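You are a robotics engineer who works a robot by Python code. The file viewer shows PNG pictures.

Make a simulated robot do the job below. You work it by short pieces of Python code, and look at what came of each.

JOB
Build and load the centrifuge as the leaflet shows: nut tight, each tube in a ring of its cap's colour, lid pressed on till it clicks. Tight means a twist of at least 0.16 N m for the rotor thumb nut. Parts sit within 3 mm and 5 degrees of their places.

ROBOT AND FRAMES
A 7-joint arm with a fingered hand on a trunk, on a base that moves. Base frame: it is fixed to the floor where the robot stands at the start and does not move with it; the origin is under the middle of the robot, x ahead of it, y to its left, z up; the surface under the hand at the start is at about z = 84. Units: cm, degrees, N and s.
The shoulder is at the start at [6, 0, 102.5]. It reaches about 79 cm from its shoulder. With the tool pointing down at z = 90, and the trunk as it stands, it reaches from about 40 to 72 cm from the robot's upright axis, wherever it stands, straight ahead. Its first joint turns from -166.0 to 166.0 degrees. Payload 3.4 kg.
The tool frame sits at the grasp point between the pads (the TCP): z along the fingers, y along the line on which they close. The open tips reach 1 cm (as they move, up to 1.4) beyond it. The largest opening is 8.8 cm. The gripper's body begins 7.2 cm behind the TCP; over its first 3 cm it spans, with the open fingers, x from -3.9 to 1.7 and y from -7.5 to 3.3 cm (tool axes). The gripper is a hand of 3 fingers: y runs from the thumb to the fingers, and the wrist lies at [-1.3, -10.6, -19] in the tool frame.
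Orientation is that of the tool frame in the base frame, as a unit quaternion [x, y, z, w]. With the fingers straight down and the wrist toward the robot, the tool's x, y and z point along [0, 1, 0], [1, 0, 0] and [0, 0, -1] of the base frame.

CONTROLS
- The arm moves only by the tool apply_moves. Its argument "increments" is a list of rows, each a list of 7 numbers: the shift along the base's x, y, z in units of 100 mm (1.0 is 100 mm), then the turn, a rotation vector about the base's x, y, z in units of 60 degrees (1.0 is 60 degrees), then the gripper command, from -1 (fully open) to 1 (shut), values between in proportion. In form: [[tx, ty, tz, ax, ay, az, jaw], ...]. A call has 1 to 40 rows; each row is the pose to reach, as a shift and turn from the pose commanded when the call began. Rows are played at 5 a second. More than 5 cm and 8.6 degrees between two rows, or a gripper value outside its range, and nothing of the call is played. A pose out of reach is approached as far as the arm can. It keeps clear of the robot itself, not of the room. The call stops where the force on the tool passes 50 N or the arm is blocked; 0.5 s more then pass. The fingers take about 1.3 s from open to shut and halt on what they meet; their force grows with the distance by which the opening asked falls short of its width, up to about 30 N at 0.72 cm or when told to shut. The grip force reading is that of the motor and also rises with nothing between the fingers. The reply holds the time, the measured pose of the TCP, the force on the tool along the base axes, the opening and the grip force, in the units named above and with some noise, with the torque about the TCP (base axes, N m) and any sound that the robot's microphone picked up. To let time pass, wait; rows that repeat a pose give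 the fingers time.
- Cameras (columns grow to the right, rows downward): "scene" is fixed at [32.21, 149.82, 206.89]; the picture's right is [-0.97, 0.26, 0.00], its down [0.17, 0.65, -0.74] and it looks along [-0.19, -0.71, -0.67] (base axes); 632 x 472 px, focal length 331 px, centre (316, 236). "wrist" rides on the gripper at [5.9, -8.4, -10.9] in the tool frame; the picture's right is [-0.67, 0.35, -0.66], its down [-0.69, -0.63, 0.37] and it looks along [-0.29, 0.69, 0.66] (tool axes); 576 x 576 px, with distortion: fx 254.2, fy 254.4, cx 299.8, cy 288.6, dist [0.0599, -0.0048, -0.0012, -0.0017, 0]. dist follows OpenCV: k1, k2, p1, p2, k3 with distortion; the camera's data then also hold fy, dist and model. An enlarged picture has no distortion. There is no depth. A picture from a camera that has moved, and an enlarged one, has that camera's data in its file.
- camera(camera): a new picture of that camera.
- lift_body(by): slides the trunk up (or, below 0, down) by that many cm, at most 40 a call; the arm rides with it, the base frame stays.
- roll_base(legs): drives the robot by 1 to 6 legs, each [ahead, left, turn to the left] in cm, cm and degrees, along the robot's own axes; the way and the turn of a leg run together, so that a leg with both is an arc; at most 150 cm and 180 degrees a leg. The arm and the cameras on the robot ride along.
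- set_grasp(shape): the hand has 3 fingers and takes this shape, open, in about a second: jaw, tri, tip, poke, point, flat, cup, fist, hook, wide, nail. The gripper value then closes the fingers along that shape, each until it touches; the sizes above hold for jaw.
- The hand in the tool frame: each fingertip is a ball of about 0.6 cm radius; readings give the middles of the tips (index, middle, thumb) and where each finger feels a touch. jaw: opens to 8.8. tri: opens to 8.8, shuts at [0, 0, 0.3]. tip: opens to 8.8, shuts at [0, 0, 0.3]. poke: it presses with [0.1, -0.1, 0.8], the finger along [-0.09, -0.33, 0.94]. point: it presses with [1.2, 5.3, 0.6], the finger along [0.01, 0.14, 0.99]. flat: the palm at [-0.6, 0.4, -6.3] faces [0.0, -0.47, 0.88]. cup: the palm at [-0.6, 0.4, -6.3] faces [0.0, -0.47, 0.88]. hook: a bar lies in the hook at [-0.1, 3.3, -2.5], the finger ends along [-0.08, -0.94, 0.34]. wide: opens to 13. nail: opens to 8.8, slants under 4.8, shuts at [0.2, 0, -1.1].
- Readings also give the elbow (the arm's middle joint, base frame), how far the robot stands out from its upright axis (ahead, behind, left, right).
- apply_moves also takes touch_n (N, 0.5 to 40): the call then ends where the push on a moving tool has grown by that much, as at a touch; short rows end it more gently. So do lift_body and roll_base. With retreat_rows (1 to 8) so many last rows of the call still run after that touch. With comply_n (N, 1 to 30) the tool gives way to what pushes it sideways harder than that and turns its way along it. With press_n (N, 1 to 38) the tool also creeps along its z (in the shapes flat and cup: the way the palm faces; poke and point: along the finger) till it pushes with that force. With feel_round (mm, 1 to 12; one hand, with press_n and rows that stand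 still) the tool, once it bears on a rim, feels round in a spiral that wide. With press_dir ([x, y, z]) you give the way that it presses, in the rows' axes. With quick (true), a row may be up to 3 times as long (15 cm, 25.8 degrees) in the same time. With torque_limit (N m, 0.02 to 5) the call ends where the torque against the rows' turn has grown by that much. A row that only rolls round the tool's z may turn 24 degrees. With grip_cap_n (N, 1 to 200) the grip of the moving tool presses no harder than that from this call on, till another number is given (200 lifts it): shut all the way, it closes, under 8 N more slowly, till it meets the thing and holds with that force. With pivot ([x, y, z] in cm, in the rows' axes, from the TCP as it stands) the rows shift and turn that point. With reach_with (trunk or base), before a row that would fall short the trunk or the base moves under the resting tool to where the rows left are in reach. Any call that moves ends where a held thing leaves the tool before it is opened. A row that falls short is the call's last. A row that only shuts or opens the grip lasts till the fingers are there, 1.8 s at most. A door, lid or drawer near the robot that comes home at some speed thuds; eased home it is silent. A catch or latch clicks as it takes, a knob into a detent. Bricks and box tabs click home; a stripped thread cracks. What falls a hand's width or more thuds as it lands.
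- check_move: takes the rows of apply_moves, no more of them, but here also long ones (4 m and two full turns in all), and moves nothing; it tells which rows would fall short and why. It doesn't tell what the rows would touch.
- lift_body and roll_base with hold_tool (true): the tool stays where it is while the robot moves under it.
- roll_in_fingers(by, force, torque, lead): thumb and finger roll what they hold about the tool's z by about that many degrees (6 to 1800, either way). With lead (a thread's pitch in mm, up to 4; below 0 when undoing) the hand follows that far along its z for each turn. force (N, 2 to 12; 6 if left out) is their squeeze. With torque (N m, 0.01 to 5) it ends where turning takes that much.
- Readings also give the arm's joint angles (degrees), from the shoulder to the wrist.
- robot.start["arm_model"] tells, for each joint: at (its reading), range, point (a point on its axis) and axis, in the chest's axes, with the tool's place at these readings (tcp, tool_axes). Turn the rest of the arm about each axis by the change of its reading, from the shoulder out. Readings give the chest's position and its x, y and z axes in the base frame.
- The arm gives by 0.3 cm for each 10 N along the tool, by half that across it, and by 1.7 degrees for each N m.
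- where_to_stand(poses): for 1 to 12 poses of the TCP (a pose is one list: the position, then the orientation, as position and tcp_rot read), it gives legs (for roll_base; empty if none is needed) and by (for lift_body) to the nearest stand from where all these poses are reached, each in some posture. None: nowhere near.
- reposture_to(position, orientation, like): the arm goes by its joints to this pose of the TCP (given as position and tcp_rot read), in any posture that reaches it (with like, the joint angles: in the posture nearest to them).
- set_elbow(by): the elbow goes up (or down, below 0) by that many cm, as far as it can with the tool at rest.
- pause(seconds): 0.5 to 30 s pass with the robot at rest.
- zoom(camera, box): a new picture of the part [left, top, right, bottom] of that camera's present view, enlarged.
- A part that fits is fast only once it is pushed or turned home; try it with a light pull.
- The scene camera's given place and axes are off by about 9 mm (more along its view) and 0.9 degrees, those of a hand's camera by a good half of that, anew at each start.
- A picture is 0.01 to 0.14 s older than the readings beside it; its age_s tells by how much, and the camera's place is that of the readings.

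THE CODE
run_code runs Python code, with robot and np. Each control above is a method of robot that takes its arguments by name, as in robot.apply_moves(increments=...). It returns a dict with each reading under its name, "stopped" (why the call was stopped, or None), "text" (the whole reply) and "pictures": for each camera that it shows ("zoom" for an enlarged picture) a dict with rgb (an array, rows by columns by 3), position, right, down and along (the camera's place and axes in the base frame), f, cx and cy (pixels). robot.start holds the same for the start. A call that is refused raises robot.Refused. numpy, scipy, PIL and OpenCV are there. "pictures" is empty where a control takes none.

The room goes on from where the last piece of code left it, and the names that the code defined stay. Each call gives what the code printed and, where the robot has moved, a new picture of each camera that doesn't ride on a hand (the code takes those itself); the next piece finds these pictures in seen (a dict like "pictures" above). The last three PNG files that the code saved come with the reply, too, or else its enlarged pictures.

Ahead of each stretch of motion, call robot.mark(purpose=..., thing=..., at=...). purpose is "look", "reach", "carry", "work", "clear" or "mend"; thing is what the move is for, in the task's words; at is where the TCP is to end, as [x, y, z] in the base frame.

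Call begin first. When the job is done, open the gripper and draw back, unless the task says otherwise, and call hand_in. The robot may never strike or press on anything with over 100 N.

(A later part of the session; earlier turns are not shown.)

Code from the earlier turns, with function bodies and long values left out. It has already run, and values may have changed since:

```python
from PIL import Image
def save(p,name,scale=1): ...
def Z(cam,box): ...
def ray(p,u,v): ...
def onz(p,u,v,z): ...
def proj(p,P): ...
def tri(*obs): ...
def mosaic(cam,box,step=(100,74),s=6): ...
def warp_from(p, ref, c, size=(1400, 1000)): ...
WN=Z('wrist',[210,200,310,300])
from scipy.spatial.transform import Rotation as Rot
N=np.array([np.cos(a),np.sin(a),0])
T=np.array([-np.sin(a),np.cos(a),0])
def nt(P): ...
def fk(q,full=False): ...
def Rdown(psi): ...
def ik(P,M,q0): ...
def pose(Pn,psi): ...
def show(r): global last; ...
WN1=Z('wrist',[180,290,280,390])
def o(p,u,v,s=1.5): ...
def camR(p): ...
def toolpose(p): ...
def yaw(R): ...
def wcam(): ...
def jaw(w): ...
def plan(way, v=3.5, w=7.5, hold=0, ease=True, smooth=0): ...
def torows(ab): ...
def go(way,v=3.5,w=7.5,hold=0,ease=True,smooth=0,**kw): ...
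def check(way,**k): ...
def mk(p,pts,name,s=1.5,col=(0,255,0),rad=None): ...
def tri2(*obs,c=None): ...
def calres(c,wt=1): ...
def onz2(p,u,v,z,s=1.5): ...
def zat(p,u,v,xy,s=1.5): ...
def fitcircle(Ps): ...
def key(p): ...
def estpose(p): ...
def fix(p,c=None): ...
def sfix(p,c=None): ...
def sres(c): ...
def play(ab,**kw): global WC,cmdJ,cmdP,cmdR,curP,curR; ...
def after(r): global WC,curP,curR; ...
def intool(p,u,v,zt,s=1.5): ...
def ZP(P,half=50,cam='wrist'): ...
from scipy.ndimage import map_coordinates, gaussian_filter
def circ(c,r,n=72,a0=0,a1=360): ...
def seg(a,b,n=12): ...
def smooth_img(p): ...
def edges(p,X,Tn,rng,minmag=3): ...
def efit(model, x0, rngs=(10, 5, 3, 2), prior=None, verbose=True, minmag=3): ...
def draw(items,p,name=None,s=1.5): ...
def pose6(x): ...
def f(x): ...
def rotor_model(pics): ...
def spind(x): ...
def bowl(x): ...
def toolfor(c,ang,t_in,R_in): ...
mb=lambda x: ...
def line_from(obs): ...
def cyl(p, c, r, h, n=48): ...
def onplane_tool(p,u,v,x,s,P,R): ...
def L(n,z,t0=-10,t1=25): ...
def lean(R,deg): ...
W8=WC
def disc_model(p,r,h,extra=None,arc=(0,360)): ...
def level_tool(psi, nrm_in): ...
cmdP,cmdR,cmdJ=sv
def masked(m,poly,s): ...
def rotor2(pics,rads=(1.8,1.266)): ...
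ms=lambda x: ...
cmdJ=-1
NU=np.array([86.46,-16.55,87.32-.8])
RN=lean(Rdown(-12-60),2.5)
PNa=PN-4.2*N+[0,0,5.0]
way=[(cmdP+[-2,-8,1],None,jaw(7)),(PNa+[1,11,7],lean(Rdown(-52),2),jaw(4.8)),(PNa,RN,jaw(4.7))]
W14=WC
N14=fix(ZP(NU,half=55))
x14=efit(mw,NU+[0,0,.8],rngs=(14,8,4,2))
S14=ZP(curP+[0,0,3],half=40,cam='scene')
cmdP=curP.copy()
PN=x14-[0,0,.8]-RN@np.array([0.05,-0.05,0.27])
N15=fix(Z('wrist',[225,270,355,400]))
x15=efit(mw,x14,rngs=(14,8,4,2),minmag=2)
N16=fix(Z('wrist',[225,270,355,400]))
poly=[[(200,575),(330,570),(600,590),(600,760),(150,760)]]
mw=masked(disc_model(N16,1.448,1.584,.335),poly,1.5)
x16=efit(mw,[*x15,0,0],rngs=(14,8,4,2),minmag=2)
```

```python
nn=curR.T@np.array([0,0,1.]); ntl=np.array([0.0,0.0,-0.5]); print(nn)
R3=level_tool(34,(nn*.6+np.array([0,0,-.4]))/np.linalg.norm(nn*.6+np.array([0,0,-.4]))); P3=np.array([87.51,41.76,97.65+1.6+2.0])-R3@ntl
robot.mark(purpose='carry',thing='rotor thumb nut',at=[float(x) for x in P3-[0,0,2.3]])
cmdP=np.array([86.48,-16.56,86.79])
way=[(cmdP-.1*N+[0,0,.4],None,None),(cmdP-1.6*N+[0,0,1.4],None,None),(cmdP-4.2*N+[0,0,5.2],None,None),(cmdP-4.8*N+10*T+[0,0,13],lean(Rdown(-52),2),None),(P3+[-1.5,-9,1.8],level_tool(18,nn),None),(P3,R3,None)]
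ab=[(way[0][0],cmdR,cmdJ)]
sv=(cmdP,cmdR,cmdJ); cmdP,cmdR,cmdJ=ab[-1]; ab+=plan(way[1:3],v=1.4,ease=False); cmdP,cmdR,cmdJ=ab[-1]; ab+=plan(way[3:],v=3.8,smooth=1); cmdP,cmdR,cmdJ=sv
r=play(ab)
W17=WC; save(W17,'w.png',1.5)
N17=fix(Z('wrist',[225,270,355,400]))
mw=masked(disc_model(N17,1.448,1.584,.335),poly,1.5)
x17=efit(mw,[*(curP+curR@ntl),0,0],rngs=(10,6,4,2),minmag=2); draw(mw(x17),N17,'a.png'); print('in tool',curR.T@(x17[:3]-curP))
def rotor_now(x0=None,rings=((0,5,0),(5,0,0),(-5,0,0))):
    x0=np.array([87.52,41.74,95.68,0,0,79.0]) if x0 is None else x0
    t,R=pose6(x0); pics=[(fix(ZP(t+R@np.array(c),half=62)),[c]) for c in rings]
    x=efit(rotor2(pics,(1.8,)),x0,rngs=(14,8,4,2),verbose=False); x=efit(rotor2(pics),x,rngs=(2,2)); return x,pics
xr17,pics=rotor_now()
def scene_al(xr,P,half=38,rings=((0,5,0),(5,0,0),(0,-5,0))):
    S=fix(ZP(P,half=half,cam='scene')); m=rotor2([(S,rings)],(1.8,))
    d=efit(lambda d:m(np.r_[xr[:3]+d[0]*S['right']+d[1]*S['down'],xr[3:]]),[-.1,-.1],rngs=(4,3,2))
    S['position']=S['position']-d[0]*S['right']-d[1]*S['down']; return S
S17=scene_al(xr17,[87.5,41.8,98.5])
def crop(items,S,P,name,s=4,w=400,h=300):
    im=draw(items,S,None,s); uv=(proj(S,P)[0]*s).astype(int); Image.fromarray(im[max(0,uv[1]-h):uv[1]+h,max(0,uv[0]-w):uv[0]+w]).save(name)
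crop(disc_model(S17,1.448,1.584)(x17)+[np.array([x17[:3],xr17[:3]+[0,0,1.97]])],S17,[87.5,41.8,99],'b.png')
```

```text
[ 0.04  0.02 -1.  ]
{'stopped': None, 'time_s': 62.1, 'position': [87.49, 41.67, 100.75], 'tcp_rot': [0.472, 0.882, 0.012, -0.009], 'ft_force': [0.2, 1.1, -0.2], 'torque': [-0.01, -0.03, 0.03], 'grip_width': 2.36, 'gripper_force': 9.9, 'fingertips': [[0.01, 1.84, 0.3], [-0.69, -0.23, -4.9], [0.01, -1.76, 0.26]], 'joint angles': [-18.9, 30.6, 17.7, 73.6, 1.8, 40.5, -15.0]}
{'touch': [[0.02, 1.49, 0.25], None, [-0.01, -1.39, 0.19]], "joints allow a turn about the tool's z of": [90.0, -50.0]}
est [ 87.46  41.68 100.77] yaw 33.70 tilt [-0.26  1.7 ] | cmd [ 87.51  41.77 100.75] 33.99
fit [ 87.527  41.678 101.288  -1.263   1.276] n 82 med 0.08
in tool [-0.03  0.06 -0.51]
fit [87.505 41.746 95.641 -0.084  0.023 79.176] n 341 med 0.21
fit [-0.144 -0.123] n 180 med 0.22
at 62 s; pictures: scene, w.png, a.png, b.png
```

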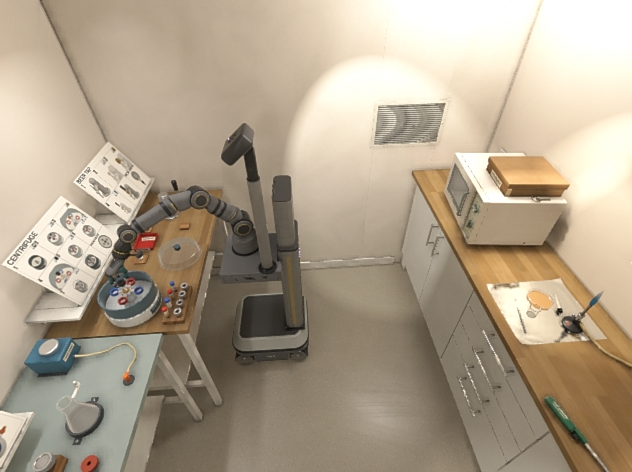

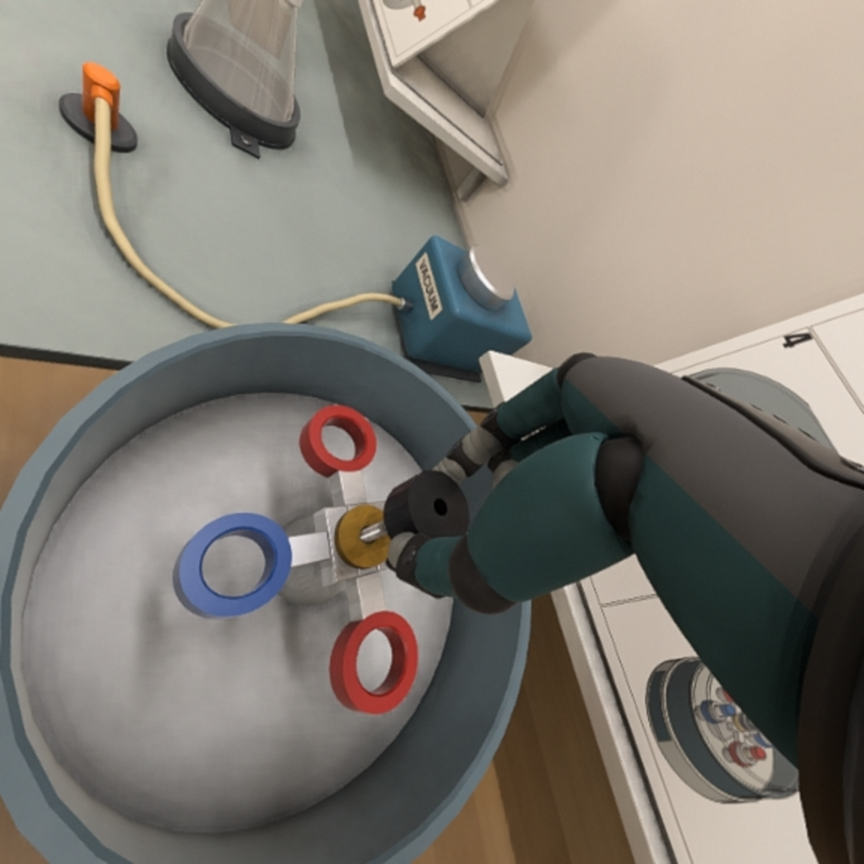

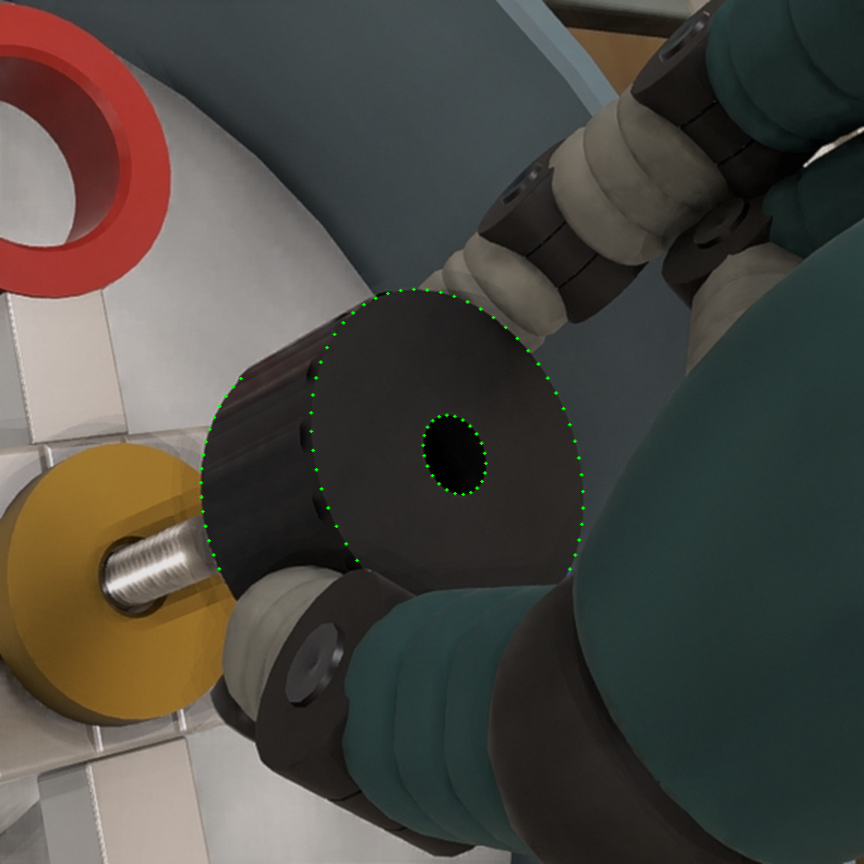

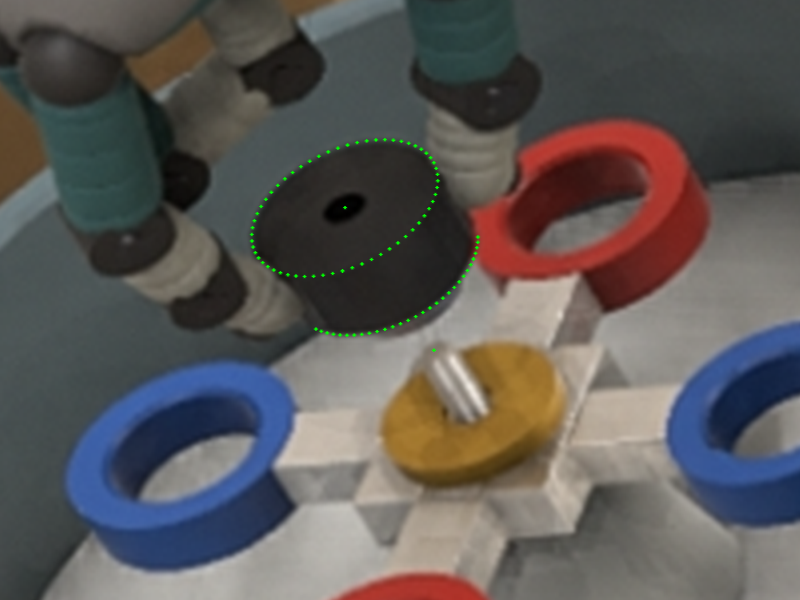

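```python
nrm=Rot.from_euler('xy',x17[3:5],degrees=True).as_matrix()[:,2]
nn=curR.T@nrm; ntl=curR.T@(x17[:3]-curP)
STUD=xr17[:3]+[-.015,.025,1.98]
ax=np.cross(nrm,[0,0,1]); dR=Rot.from_rotvec(ax*.85).as_matrix()
R4=dR@curR; bot=ntl-1.584*nn
P4=STUD+[0,0,.7]-R4@bot
dP=P4-curP; Rn=dR@cmdR; print(dP)
z0=curP[2]+dP[2]-.7
r=go([(cmdP+dP,Rn,None),(cmdP+dP-[0,0,2.2],Rn,None)],v=.25,w=1,ease=False,touch_n=3)
print('nut bottom below stud top',z0-curP[2])
N18=fix(Z('wrist',[225,270,355,400]))
mw=masked(disc_model(N18,1.448,1.584,.335),poly,1.5)
x18=efit(mw,[*(curP+curR@ntl),0,0],rngs=(10,6,4,2),minmag=2); draw(mw(x18),N18,'a.png'); print('in tool',curR.T@(x18[:3]-curP))
xr18,pics=rotor_now(); S18=scene_al(xr18,[87.5,41.8,98.5])
crop([np.array([x18[:3]])],S18,[87.5,41.8,98],'b.png')
```

```text
[-0.02  0.11 -1.38]
{'stopped': "stopped in row 11: the force on the tool changed by as much as was asked; the commanded pose now lies on the row's line, as far along as the tool got", 'time_s': 64.8, 'position': [87.33, 41.8, 98.45], 'tcp_rot': [0.468, 0.883, 0.024, -0.004], 'ft_force': [0.5, 1.4, 0.0], 'torque': [0.0, -0.02, 0.03], 'grip_width': 2.4, 'gripper_force': 9.8, 'fingertips': [[0.01, 1.84, 0.3], [-0.69, -0.23, -4.9], [-0.02, -1.83, 0.22]], 'joint angles': [-17.6, 30.7, 18.7, 78.5, 3.0, 34.3, -17.0]}
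{'touch': [[0.03, 1.47, 0.34], None, [-0.02, -1.39, 0.18]], "joints allow a turn about the tool's z of": [90.0, -60.0], 'stopped in row 11': "the force on the tool changed by as much as was asked; the commanded pose now lies on the row's line, as far along as the tool got"}
est [87.43 41.83 98.47] yaw 34.07 tilt [0.96 2.61] | cmd [87.49 41.88 97.17] 33.98
nut bottom below stud top 0.21578636806046347
fit [87.471 41.77  99.012 -0.201  0.197] n 82 med 0.1
in tool [-0.05  0.02 -0.54]
fit [87.516 41.731 95.646 -0.058  0.034 79.115] n 341 med 0.21
fit [-0.129 -0.114] n 173 med 0.22
at 65 s; pictures: scene, a.png, b.png
```

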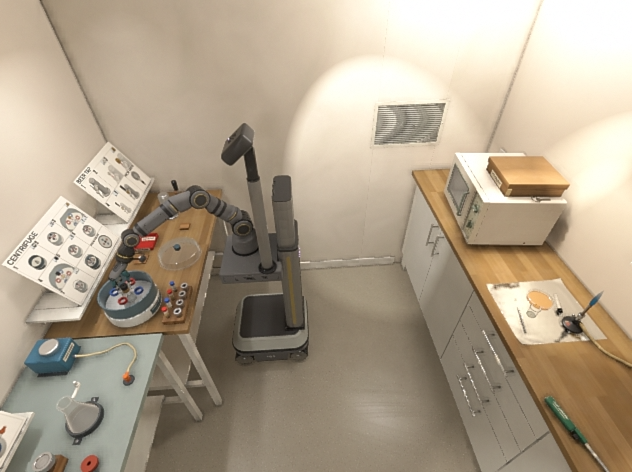

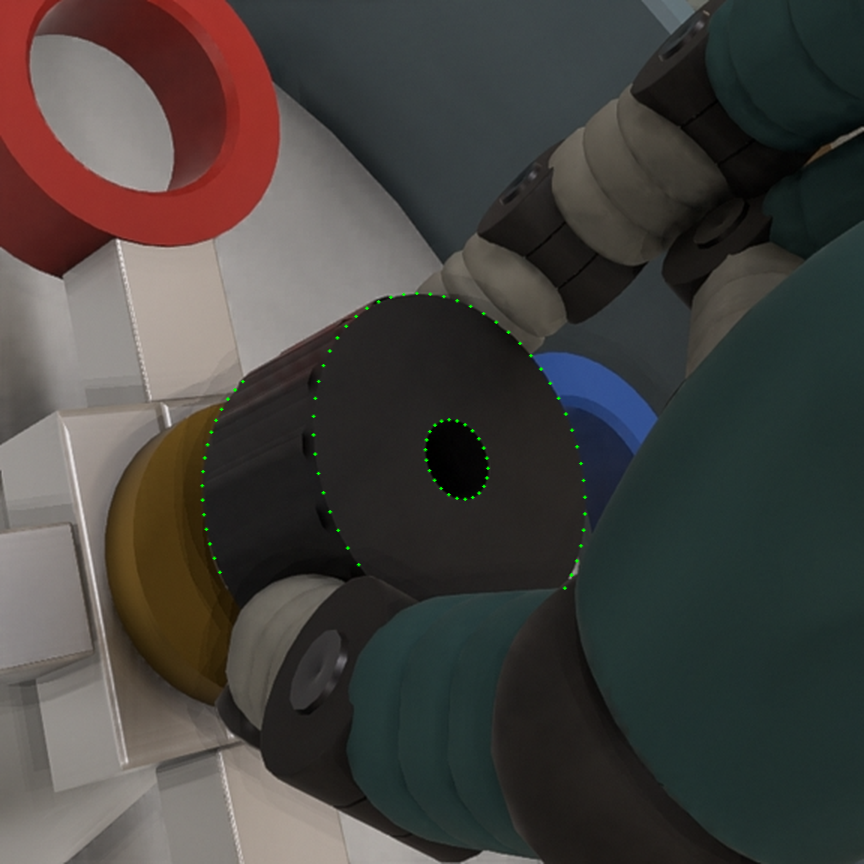

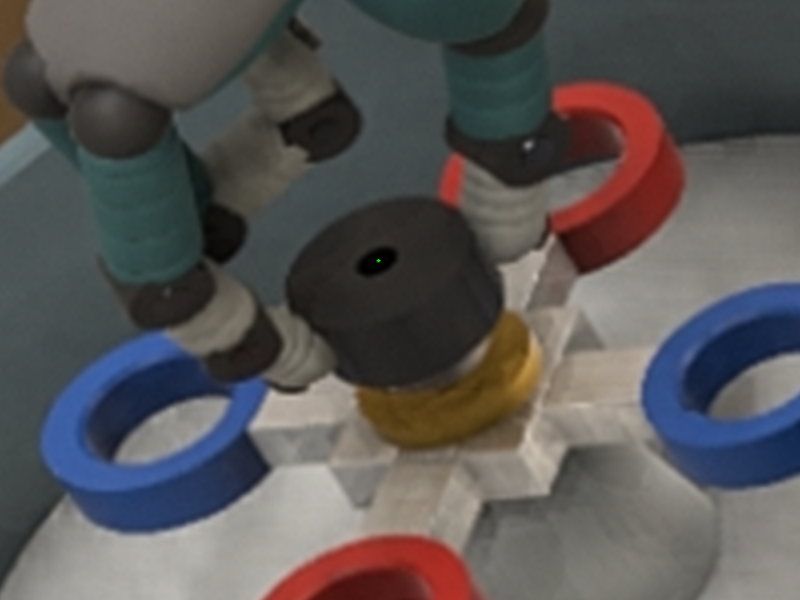

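```python
robot.mark(purpose='work',thing='rotor thumb nut',at=[87.45,41.8,98.0])
r=robot.roll_in_fingers(by=360,force=6,torque=0.2,lead=1.0); after(r); print(r['text'])
def nutfit(x0):
    Np=fix(Z('wrist',[225,270,355,400]))
    mw=masked(disc_model(Np,1.448,1.584,.335),poly,1.5)
    x=efit(mw,x0,rngs=(10,6,4,2),minmag=2); draw(mw(x),Np,'a.png'); print('in tool',curR.T@(x[:3]-curP))
    xr,pics=rotor_now(); S=scene_al(xr,[87.5,41.8,98.5]); crop([np.array([x[:3]])],S,[87.5,41.8,98],'b.png'); print('nut top over hub',x[:3]-xr[:3])
    return x,xr
print('before',x18[:3]-xr18[:3])
x19,xr19=nutfit(x18-[0,0,.08,0,0])
```

```text
{'stopped': None, 'time_s': 85.3, 'position': [87.33, 41.77, 98.44], 'tcp_rot': [0.468, 0.883, 0.025, -0.004], 'ft_force': [0.1, -0.3, 0.6], 'torque': [0.01, -0.01, -0.01], 'grip_width': 2.76, 'gripper_force': 0.1, 'fingertips': [[0.75, 1.94, 0.38], [-0.71, -0.21, -4.35], [-0.75, -1.94, 0.33]], 'joint angles': [-17.5, 30.7, 18.7, 78.6, 3.0, 34.2, -17.0]}
{'fingers rolled': 358.0, 'strokes': 10}
est [87.44 41.78 98.46] yaw 34.03 tilt [1.   2.65] | cmd [87.43 41.83 98.47] 33.98
time_s: 85.3
position: [87.33, 41.77, 98.44]
tcp_rot: [0.468, 0.883, 0.025, -0.004]
ft_force: [0.1, -0.3, 0.6]
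torque: [0.01, -0.01, -0.01]
grip_width: 2.76
gripper_force: 0.1
shape: tip
fingertips: [[0.75, 1.94, 0.38], [-0.71, -0.21, -4.35], [-0.75, -1.94, 0.33]]
joint angles: [-17.5, 30.7, 18.7, 78.6, 3.0, 34.2, -17.0]
elbow: [51.08, 21.47, 123.44]
trunk travel left (down, up): [-49.8, 9.2]
robot x, y, heading: [29.08, 20.24, -12.1]
stands out: [56.1, 25.3, 37.3, 27.9]
chest position: [29.26, 20.37, 102.37]
chest axes: [[0.9778, -0.2095, 0.0001], [0.2095, 0.9778, -0.001], [0.0001, 0.001, 1.0]]
fingers rolled: 358.0
strokes: 10
before [-0.04  0.04  3.37]
fit [87.462 41.753 98.88  -0.215  0.28 ] n 80 med 0.14
in tool [-0.02  0.02 -0.42]
fit [87.523 41.714 95.632 -0.047  0.015 79.087] n 339 med 0.21
fit [-0.13  -0.108] n 170 med 0.23
nut top over hub [-0.06  0.04  3.25]
at 85 s; pictures: scene, a.png, b.png
```

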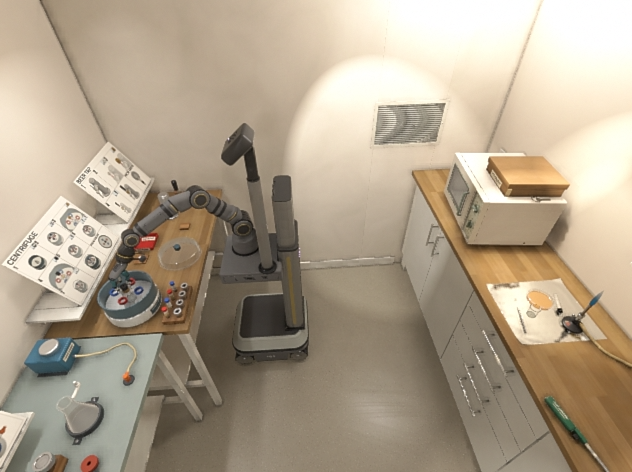

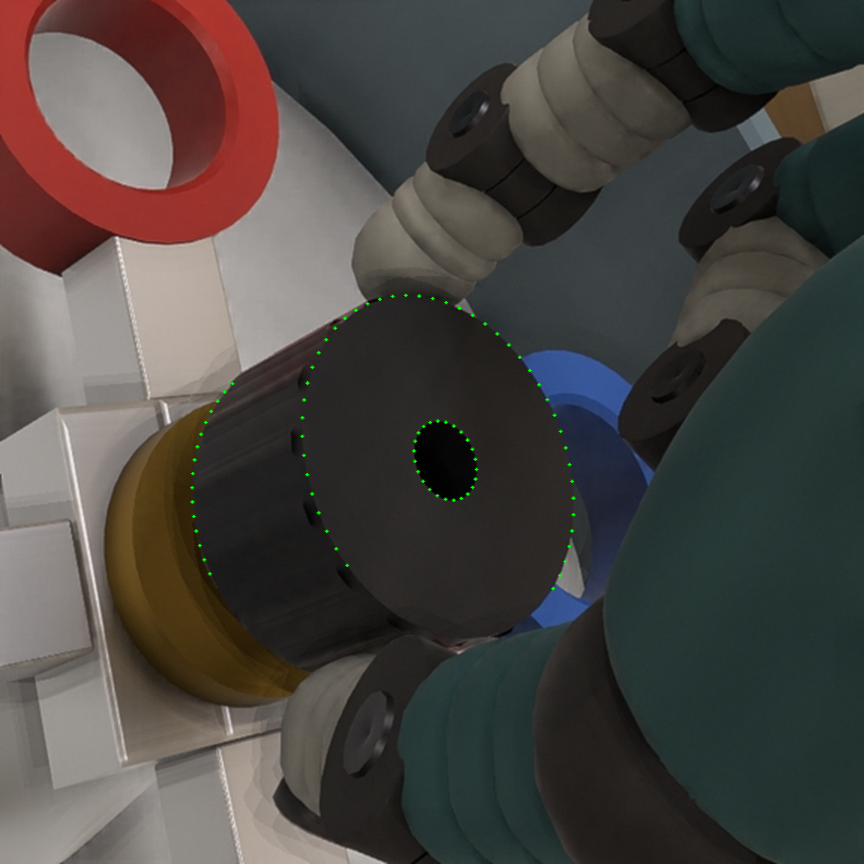

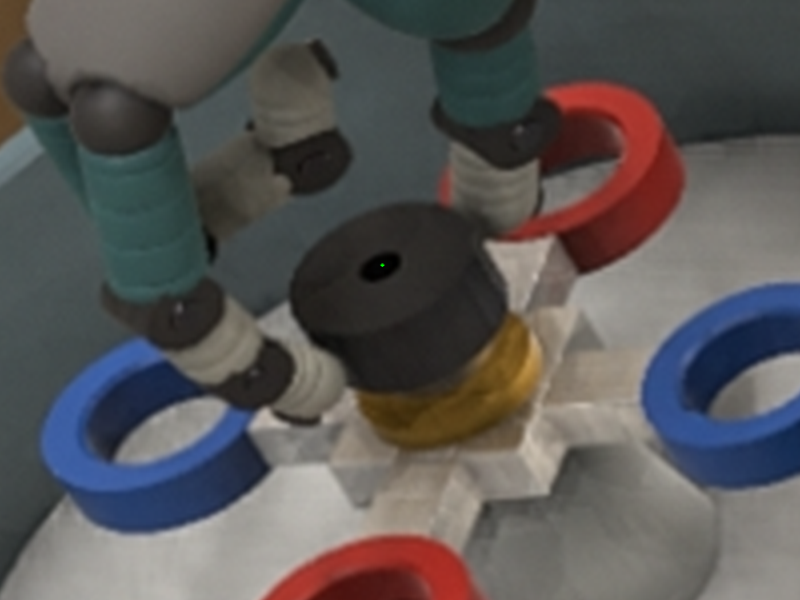

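```python
r=robot.roll_in_fingers(by=1440,force=8,torque=0.22,lead=1.1); after(r); print(r['text'])
x20,xr20=nutfit(np.r_[x19[:2],x19[2]-.28,0,0])
```

```text
{'stopped': None, 'time_s': 161.2, 'position': [88.24, 40.39, 97.98], 'tcp_rot': [0.774, 0.633, 0.014, -0.011], 'ft_force': [-0.5, 0.5, -0.6], 'torque': [0.01, -0.04, 0.04], 'grip_width': 5.81, 'gripper_force': 0.0, 'fingertips': [[-0.04, 3.4, 0.33], [-0.8, -0.3, -4.03], [-0.03, -3.54, 0.34]], 'joint angles': [-48.8, 32.9, -14.4, 74.8, -18.6, 43.6, 48.9]}
{'mean force': [-0.36, -1.68, -0.16], 'fingers rolled': 837.0, 'strokes': 21}
est [88.23 40.42 97.91] yaw -11.41 tilt [0.4  1.94] | cmd [87.43 41.83 98.47] 33.98
time_s: 161.2
position: [88.24, 40.39, 97.98]
tcp_rot: [0.774, 0.633, 0.014, -0.011]
ft_force: [-0.5, 0.5, -0.6]
mean force: [-0.36, -1.68, -0.16]
torque: [0.01, -0.04, 0.04]
grip_width: 5.81
gripper_force: 0.0
shape: tip
fingertips: [[-0.04, 3.4, 0.33], [-0.8, -0.3, -4.03], [-0.03, -3.54, 0.34]]
joint angles: [-48.8, 32.9, -14.4, 74.8, -18.6, 43.6, 48.9]
elbow: [49.38, 28.46, 122.71]
trunk travel left (down, up): [-49.8, 9.2]
robot x, y, heading: [29.08, 20.24, -12.1]
stands out: [58.2, 25.3, 39.2, 27.9]
chest position: [29.26, 20.39, 102.37]
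chest axes: [[0.9778, -0.2095, 0.0002], [0.2095, 0.9778, -0.0011], [0.0, 0.0011, 1.0]]
fingers rolled: 837.0
strokes: 21
fit [87.549 41.864 98.546  0.143  0.231] n 92 med 0.04
in tool [ 1.3  -0.95 -0.59]
fit [87.573 41.813 95.574  0.203  0.001 79.168] n 273 med 0.24
fit [-0.09  -0.229] n 180 med 0.22
nut top over hub [-0.02  0.05  2.97]
at 161 s; pictures: scene, a.png, b.png
```

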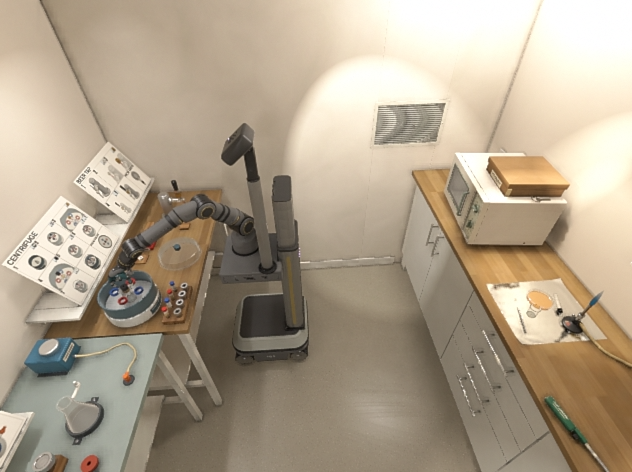

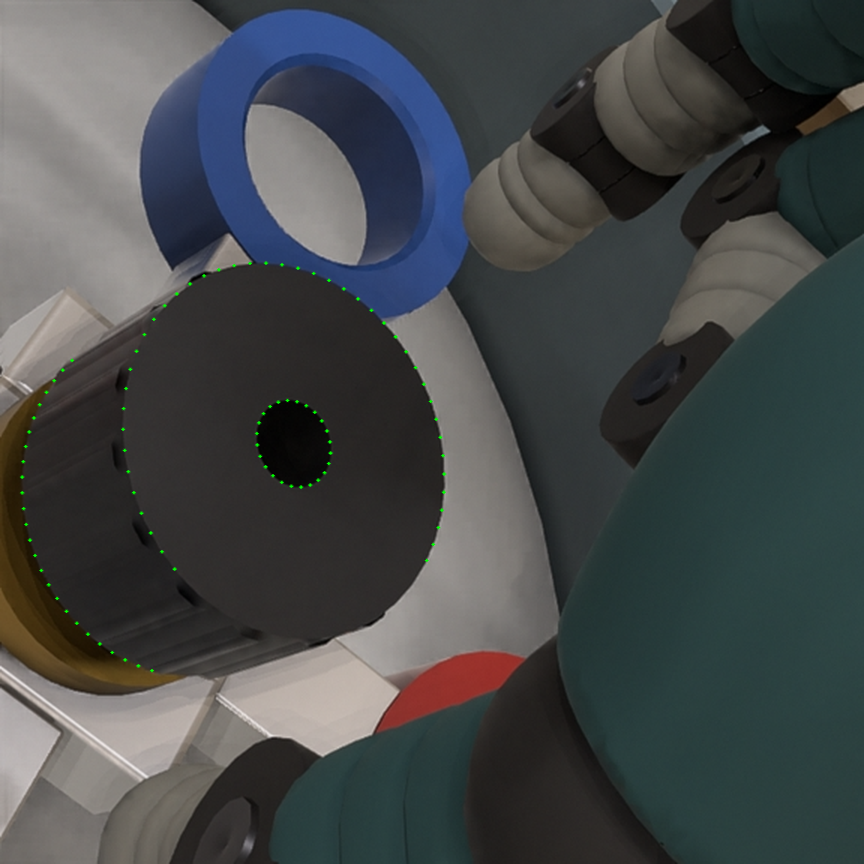

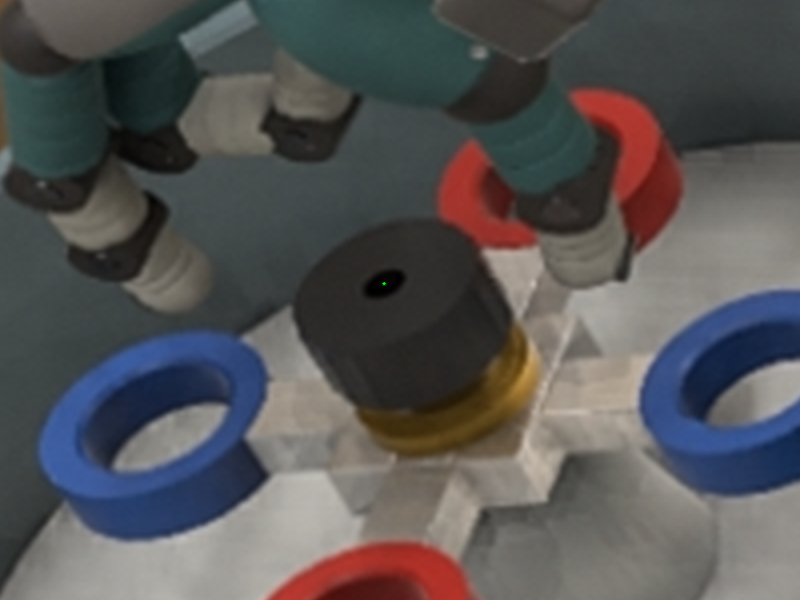

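```python
cmdP=curP.copy(); cmdR=curR.copy(); cmdJ=jaw(5.6)
PN2=x20[:3]-[0,0,.8-.3]
robot.mark(purpose='work',thing='rotor thumb nut',at=[float(x) for x in PN2])
r=go([(PN2,36,jaw(4.2))],v=1,w=7)
x21,xr21=nutfit(x20)
```

```text
{'stopped': None, 'time_s': 163.5, 'position': [87.57, 41.74, 98.09], 'tcp_rot': [0.452, 0.892, 0.001, -0.002], 'ft_force': [0.4, -0.2, 0.1], 'torque': [-0.01, 0.0, 0.0], 'grip_width': 4.17, 'gripper_force': 0.1, 'fingertips': [[0.02, 2.7, 0.28], [-0.79, -0.32, -4.07], [-0.02, -2.85, 0.29]], 'joint angles': [-19.4, 32.5, 17.1, 75.5, 2.4, 37.6, -18.6]}
{"joints allow a turn about the tool's z of": [90.0, -50.0]}
est [87.56 41.84 98.05] yaw 36.19 tilt [-0.15  0.23] | cmd [87.55 41.86 98.05] 36.00
fit [87.51  41.835 98.582 -0.137  0.239] n 80 med 0.06
in tool [ 0.03 -0.04 -0.53]
fit [87.552 41.794 95.617 -0.087  0.095 79.256] n 334 med 0.21
fit [-0.101 -0.185] n 169 med 0.25
nut top over hub [-0.04  0.04  2.97]
at 164 s; pictures: scene, a.png, b.png
```

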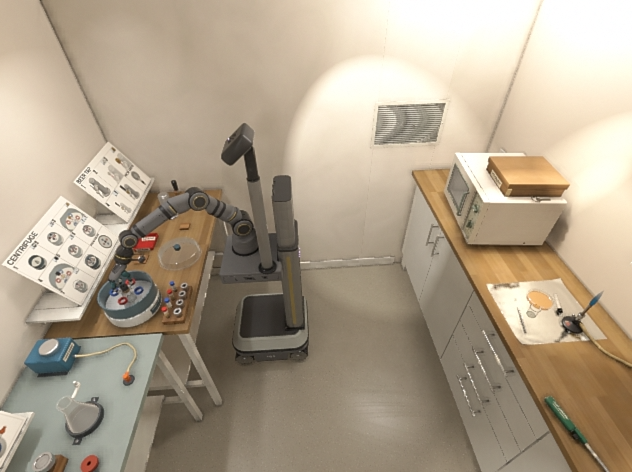

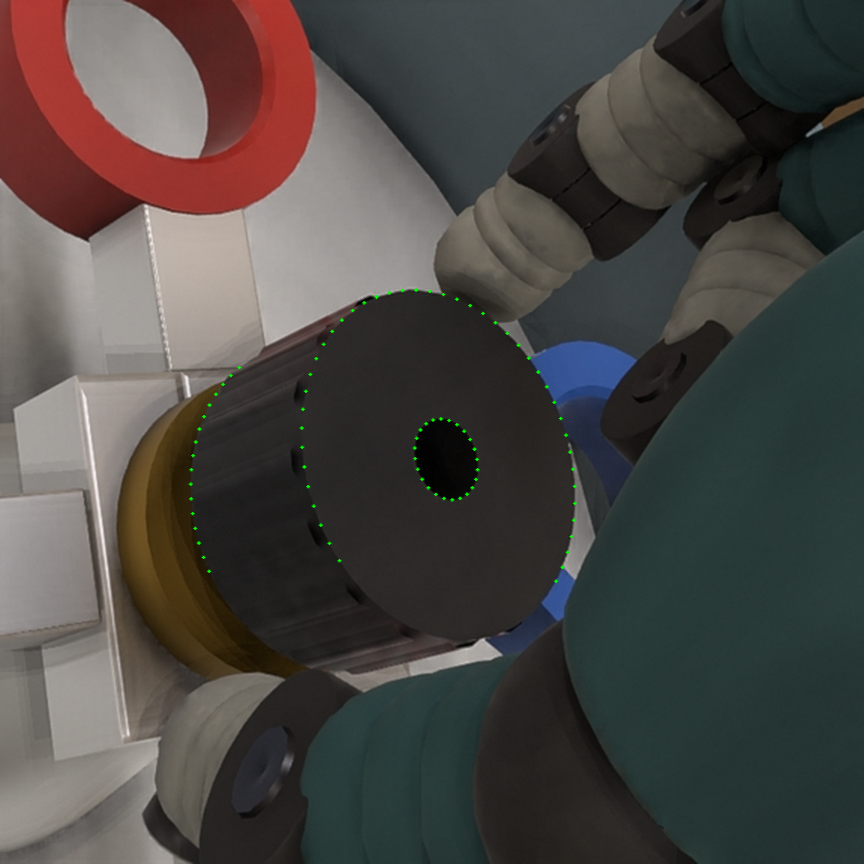

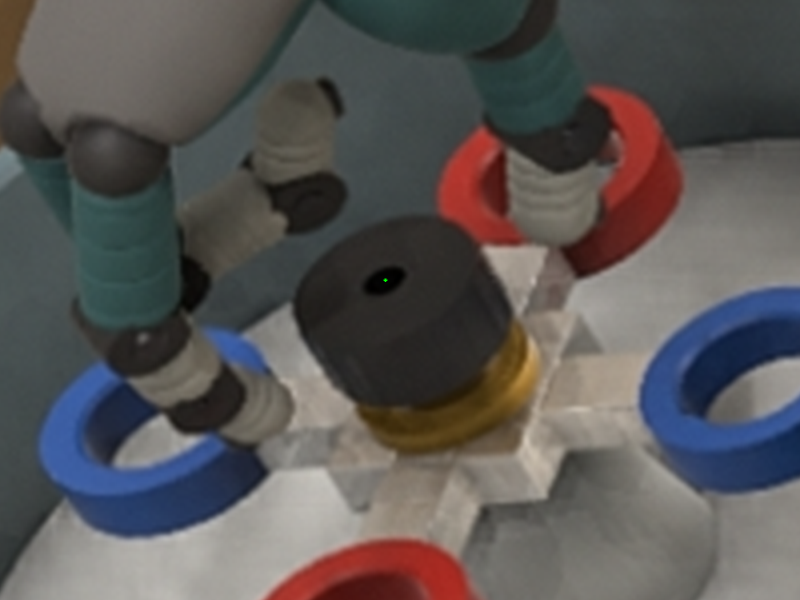

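```python
r=go([(None,None,1.0)],hold=3,grip_cap_n=24)
NB=fix(Z('wrist',[225,270,355,400]))
r=go([(None,36-45,None)],w=1.5,ease=False,torque_limit=0.22)
print(r['text'])
cmdR=curR.copy()
NA=fix(Z('wrist',[225,270,355,400]))
Image.fromarray(np.hstack([NB['rgb'],NA['rgb']])).resize((1728,864),Image.LANCZOS).save('a.png')
```

```text
{'stopped': None, 'time_s': 165.5, 'position': [87.46, 41.81, 98.06], 'tcp_rot': [0.453, 0.892, 0.002, -0.003], 'ft_force': [-2.4, 1.9, 0.0], 'torque': [-0.02, 0.01, -0.02], 'grip_width': 2.09, 'gripper_force': 23.7, 'fingertips': [[0.15, 1.72, 0.3], [-0.65, -0.28, -4.72], [0.14, -1.75, 0.17]], 'joint angles': [-19.4, 32.4, 17.1, 75.6, 2.4, 37.5, -18.5]}
{'mean force': [-0.49, 0.54, -0.24], 'touch': [[0.02, 1.36, 0.33], None, [0.01, -1.42, 0.27]], "joints allow a turn about the tool's z of": [90.0, -50.0]}
est [87.44 41.86 98.04] yaw 36.11 tilt [-0.18  0.3 ] | cmd [87.55 41.86 98.05] 36.00
{'stopped': 'stopped in row 10: the torque grew by the amount asked; the commanded pose is now the measured one', 'time_s': 168.7, 'position': [87.45, 41.99, 98.07], 'tcp_rot': [0.552, 0.834, 0.003, -0.004], 'ft_force': [1.1, 2.7, 0.1], 'torque': [0.0, -0.03, 0.15], 'grip_width': 2.04, 'gripper_force': 24.1, 'fingertips': [[0.18, 1.68, 0.26], [-0.65, -0.21, -4.88], [-0.09, -1.73, 0.13]], 'joint angles': [-29.0, 29.8, 7.2, 78.4, -4.4, 34.9, 2.0]}
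{'touch': [[0.16, 1.45, 0.29], None, [-0.09, -1.26, 0.15]], "joints allow a turn about the tool's z of": [80.0, -70.0], 'stopped in row 10': 'the torque grew by the amount asked; the commanded pose is now the measured one'}
est [87.47 42.05 98.1 ] yaw 22.95 tilt [-0.18  0.58] | cmd [87.55 41.86 98.05] -9.00
time_s: 168.7
position: [87.45, 41.99, 98.07]
tcp_rot: [0.552, 0.834, 0.003, -0.004]
ft_force: [1.1, 2.7, 0.1]
torque: [0.0, -0.03, 0.15]
grip_width: 2.04
gripper_force: 24.1
shape: tip
fingertips: [[0.18, 1.68, 0.26], [-0.65, -0.21, -4.88], [-0.09, -1.73, 0.13]]
touch: [[0.16, 1.45, 0.29], -, [-0.09, -1.26, 0.15]]
joint angles: [-29.0, 29.8, 7.2, 78.4, -4.4, 34.9, 2.0]
elbow: [49.98, 24.32, 123.61]
joints allow a turn about the tool's z of: [80.0, -70.0]
trunk travel left (down, up): [-49.8, 9.2]
robot x, y, heading: [29.08, 20.24, -12.1]
stands out: [56.3, 25.3, 36.9, 27.9]
chest position: [29.28, 20.4, 102.37]
chest axes: [[0.9778, -0.2096, 0.0001], [0.2096, 0.9778, -0.0013], [0.0002, 0.0013, 1.0]]
stopped in row 10: the torque grew by the amount asked; the commanded pose is now the measured one
at 169 s; pictures: scene, a.png
```

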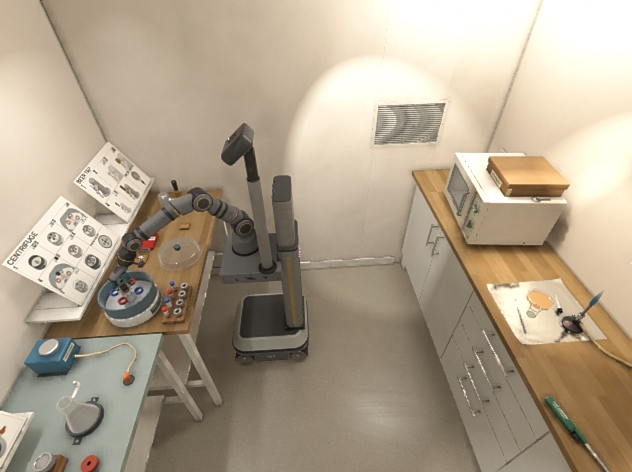

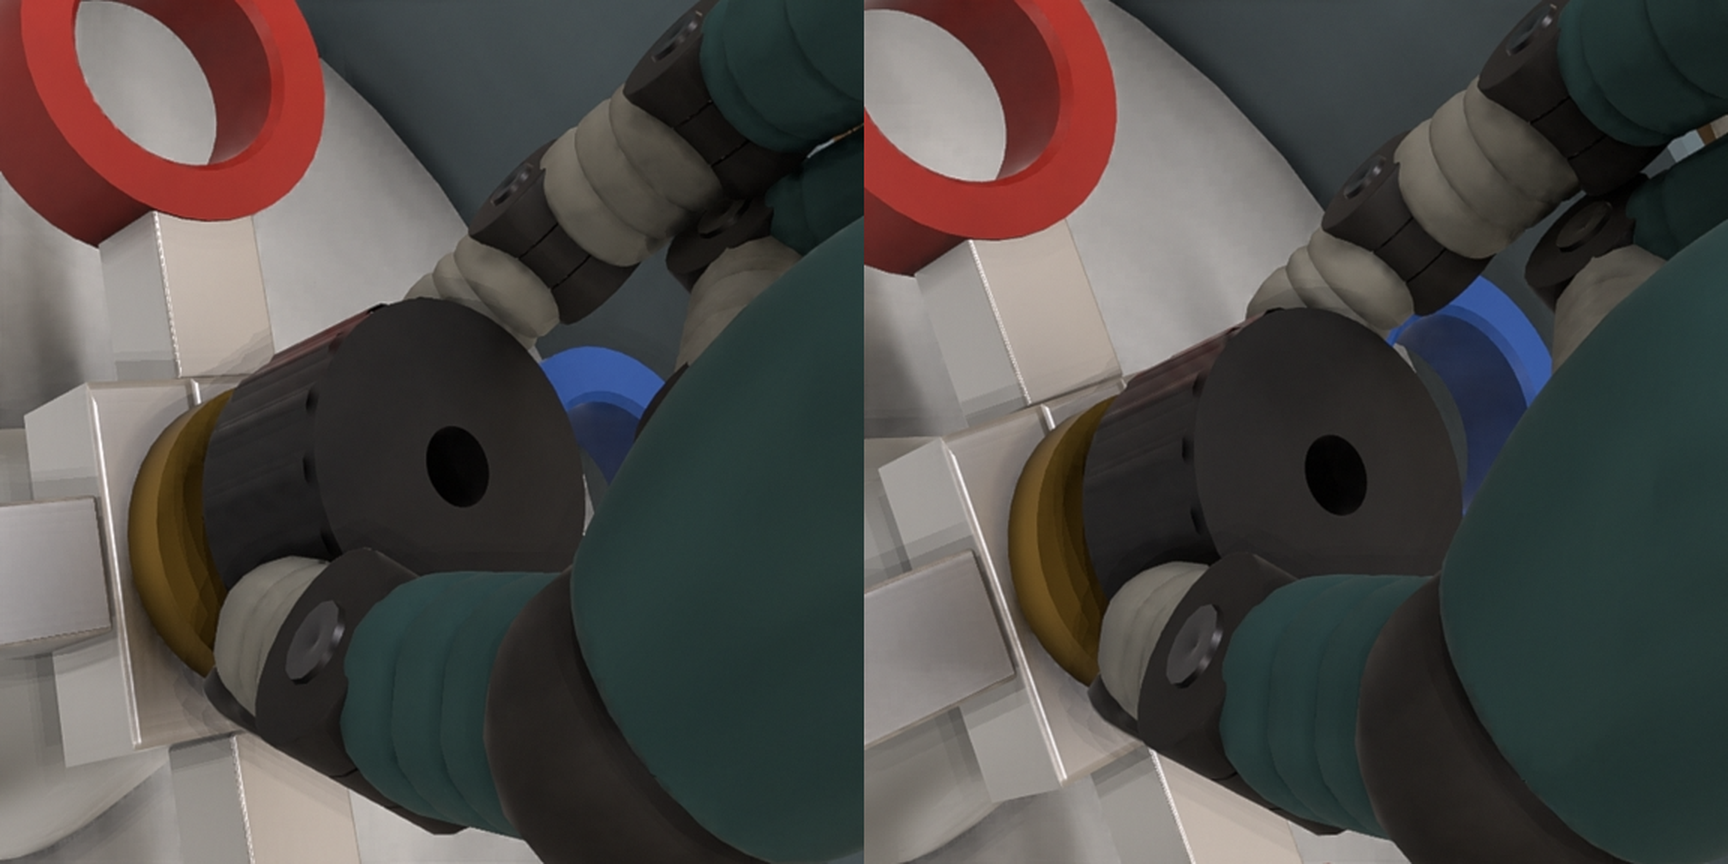

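```python
Rz=lambda a:Rot.from_euler('z',a,degrees=True).as_matrix()
r=go([(None,Rz(-5.5)@cmdR,None)],w=1.1,ease=False,hold=3,torque_limit=0.15)
if r['stopped']: cmdR=curR.copy()
NA2=fix(Z('wrist',[225,270,355,400]))
def unwrap(p,x):
    a=np.radians(np.arange(120,260,.25)); rows=[]
    for z in np.linspace(0.0,-.25,40):
        X=x[:3]+np.c_[1.48*np.cos(a),1.48*np.sin(a),0*a+z]; uv=proj(p,X)
        rows.append(map_coordinates(np.asarray(p['rgb'],float).mean(2),[uv[:,1]-.5,uv[:,0]-.5],order=1))
    return np.clip(np.array(rows)*3.5,0,255).astype('uint8')
ims=[]
for p in (NB,NA,NA2):
    q=fix(p); mw=lambda x:[(q,*circ(x,.335,24))]+masked(disc_model(q,1.448,1.584),poly,1.5)(np.r_[x,0,0])
    mw=masked(lambda x:disc_model(q,1.448,1.584,.335)(np.r_[x,0,0]),poly,1.5)
    x=efit(mw,x21[:3],rngs=(12,6,4,2),minmag=2); ims.append(unwrap(q,x))
Image.fromarray(np.vstack(ims)).resize((1120,360)).save('a.png')
```

```text
{'stopped': 'stopped in row 8: the held thing left the tool; the commanded pose is now the measured one', 'time_s': 171.9, 'position': [87.96, 42.57, 98.05], 'tcp_rot': [0.59, 0.807, 0.007, -0.002], 'ft_force': [10.9, 8.3, -3.7], 'torque': [0.03, -0.03, 0.06], 'grip_width': 1.48, 'gripper_force': 23.7, 'fingertips': [[0.12, 0.76, 0.21], [-0.65, -0.21, -4.88], [0.77, 0.88, -0.73]], 'joint angles': [-33.6, 30.8, 3.0, 76.7, -7.8, 35.3, 10.9]}
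{'mean force': [12.64, 13.12, -1.68], 'touch': [[0.26, 0.71, 0.02], None, None], "joints allow a turn about the tool's z of": [70.0, -70.0], 'stopped in row 8': 'the held thing left the tool; the commanded pose is now the measured one'}
est [88.03 42.6  97.99] yaw 17.71 tilt [0.23 0.72] | cmd [87.47 42.05 98.1 ] 17.45
fit [87.469 41.766 98.585] n 81 med 0.22
fit [87.583 41.822 98.624] n 77 med 0.23
fit [87.52  41.8   98.517] n 40 med 0.17
at 173 s; pictures: scene, a.png
```

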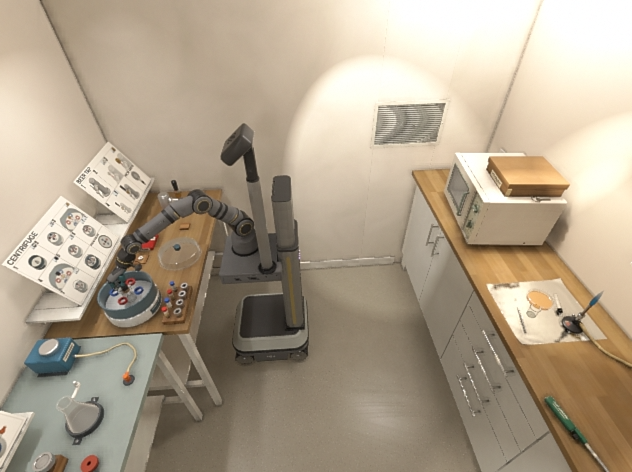

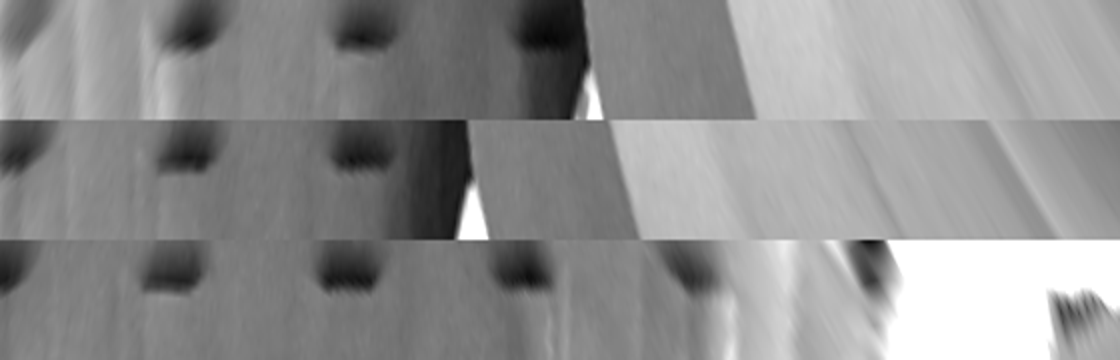

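```python
save(NA2,'a.png',1.5); Sx=ZP([87.5,41.8,99],half=30,cam='scene'); save(Sx,'b.png',2)
print(curR.T@(np.array([87.52,41.8,98.55])-curP))
```

```text
[-0.6  -0.73 -0.58]
at 175 s; pictures: a.png, b.png
```

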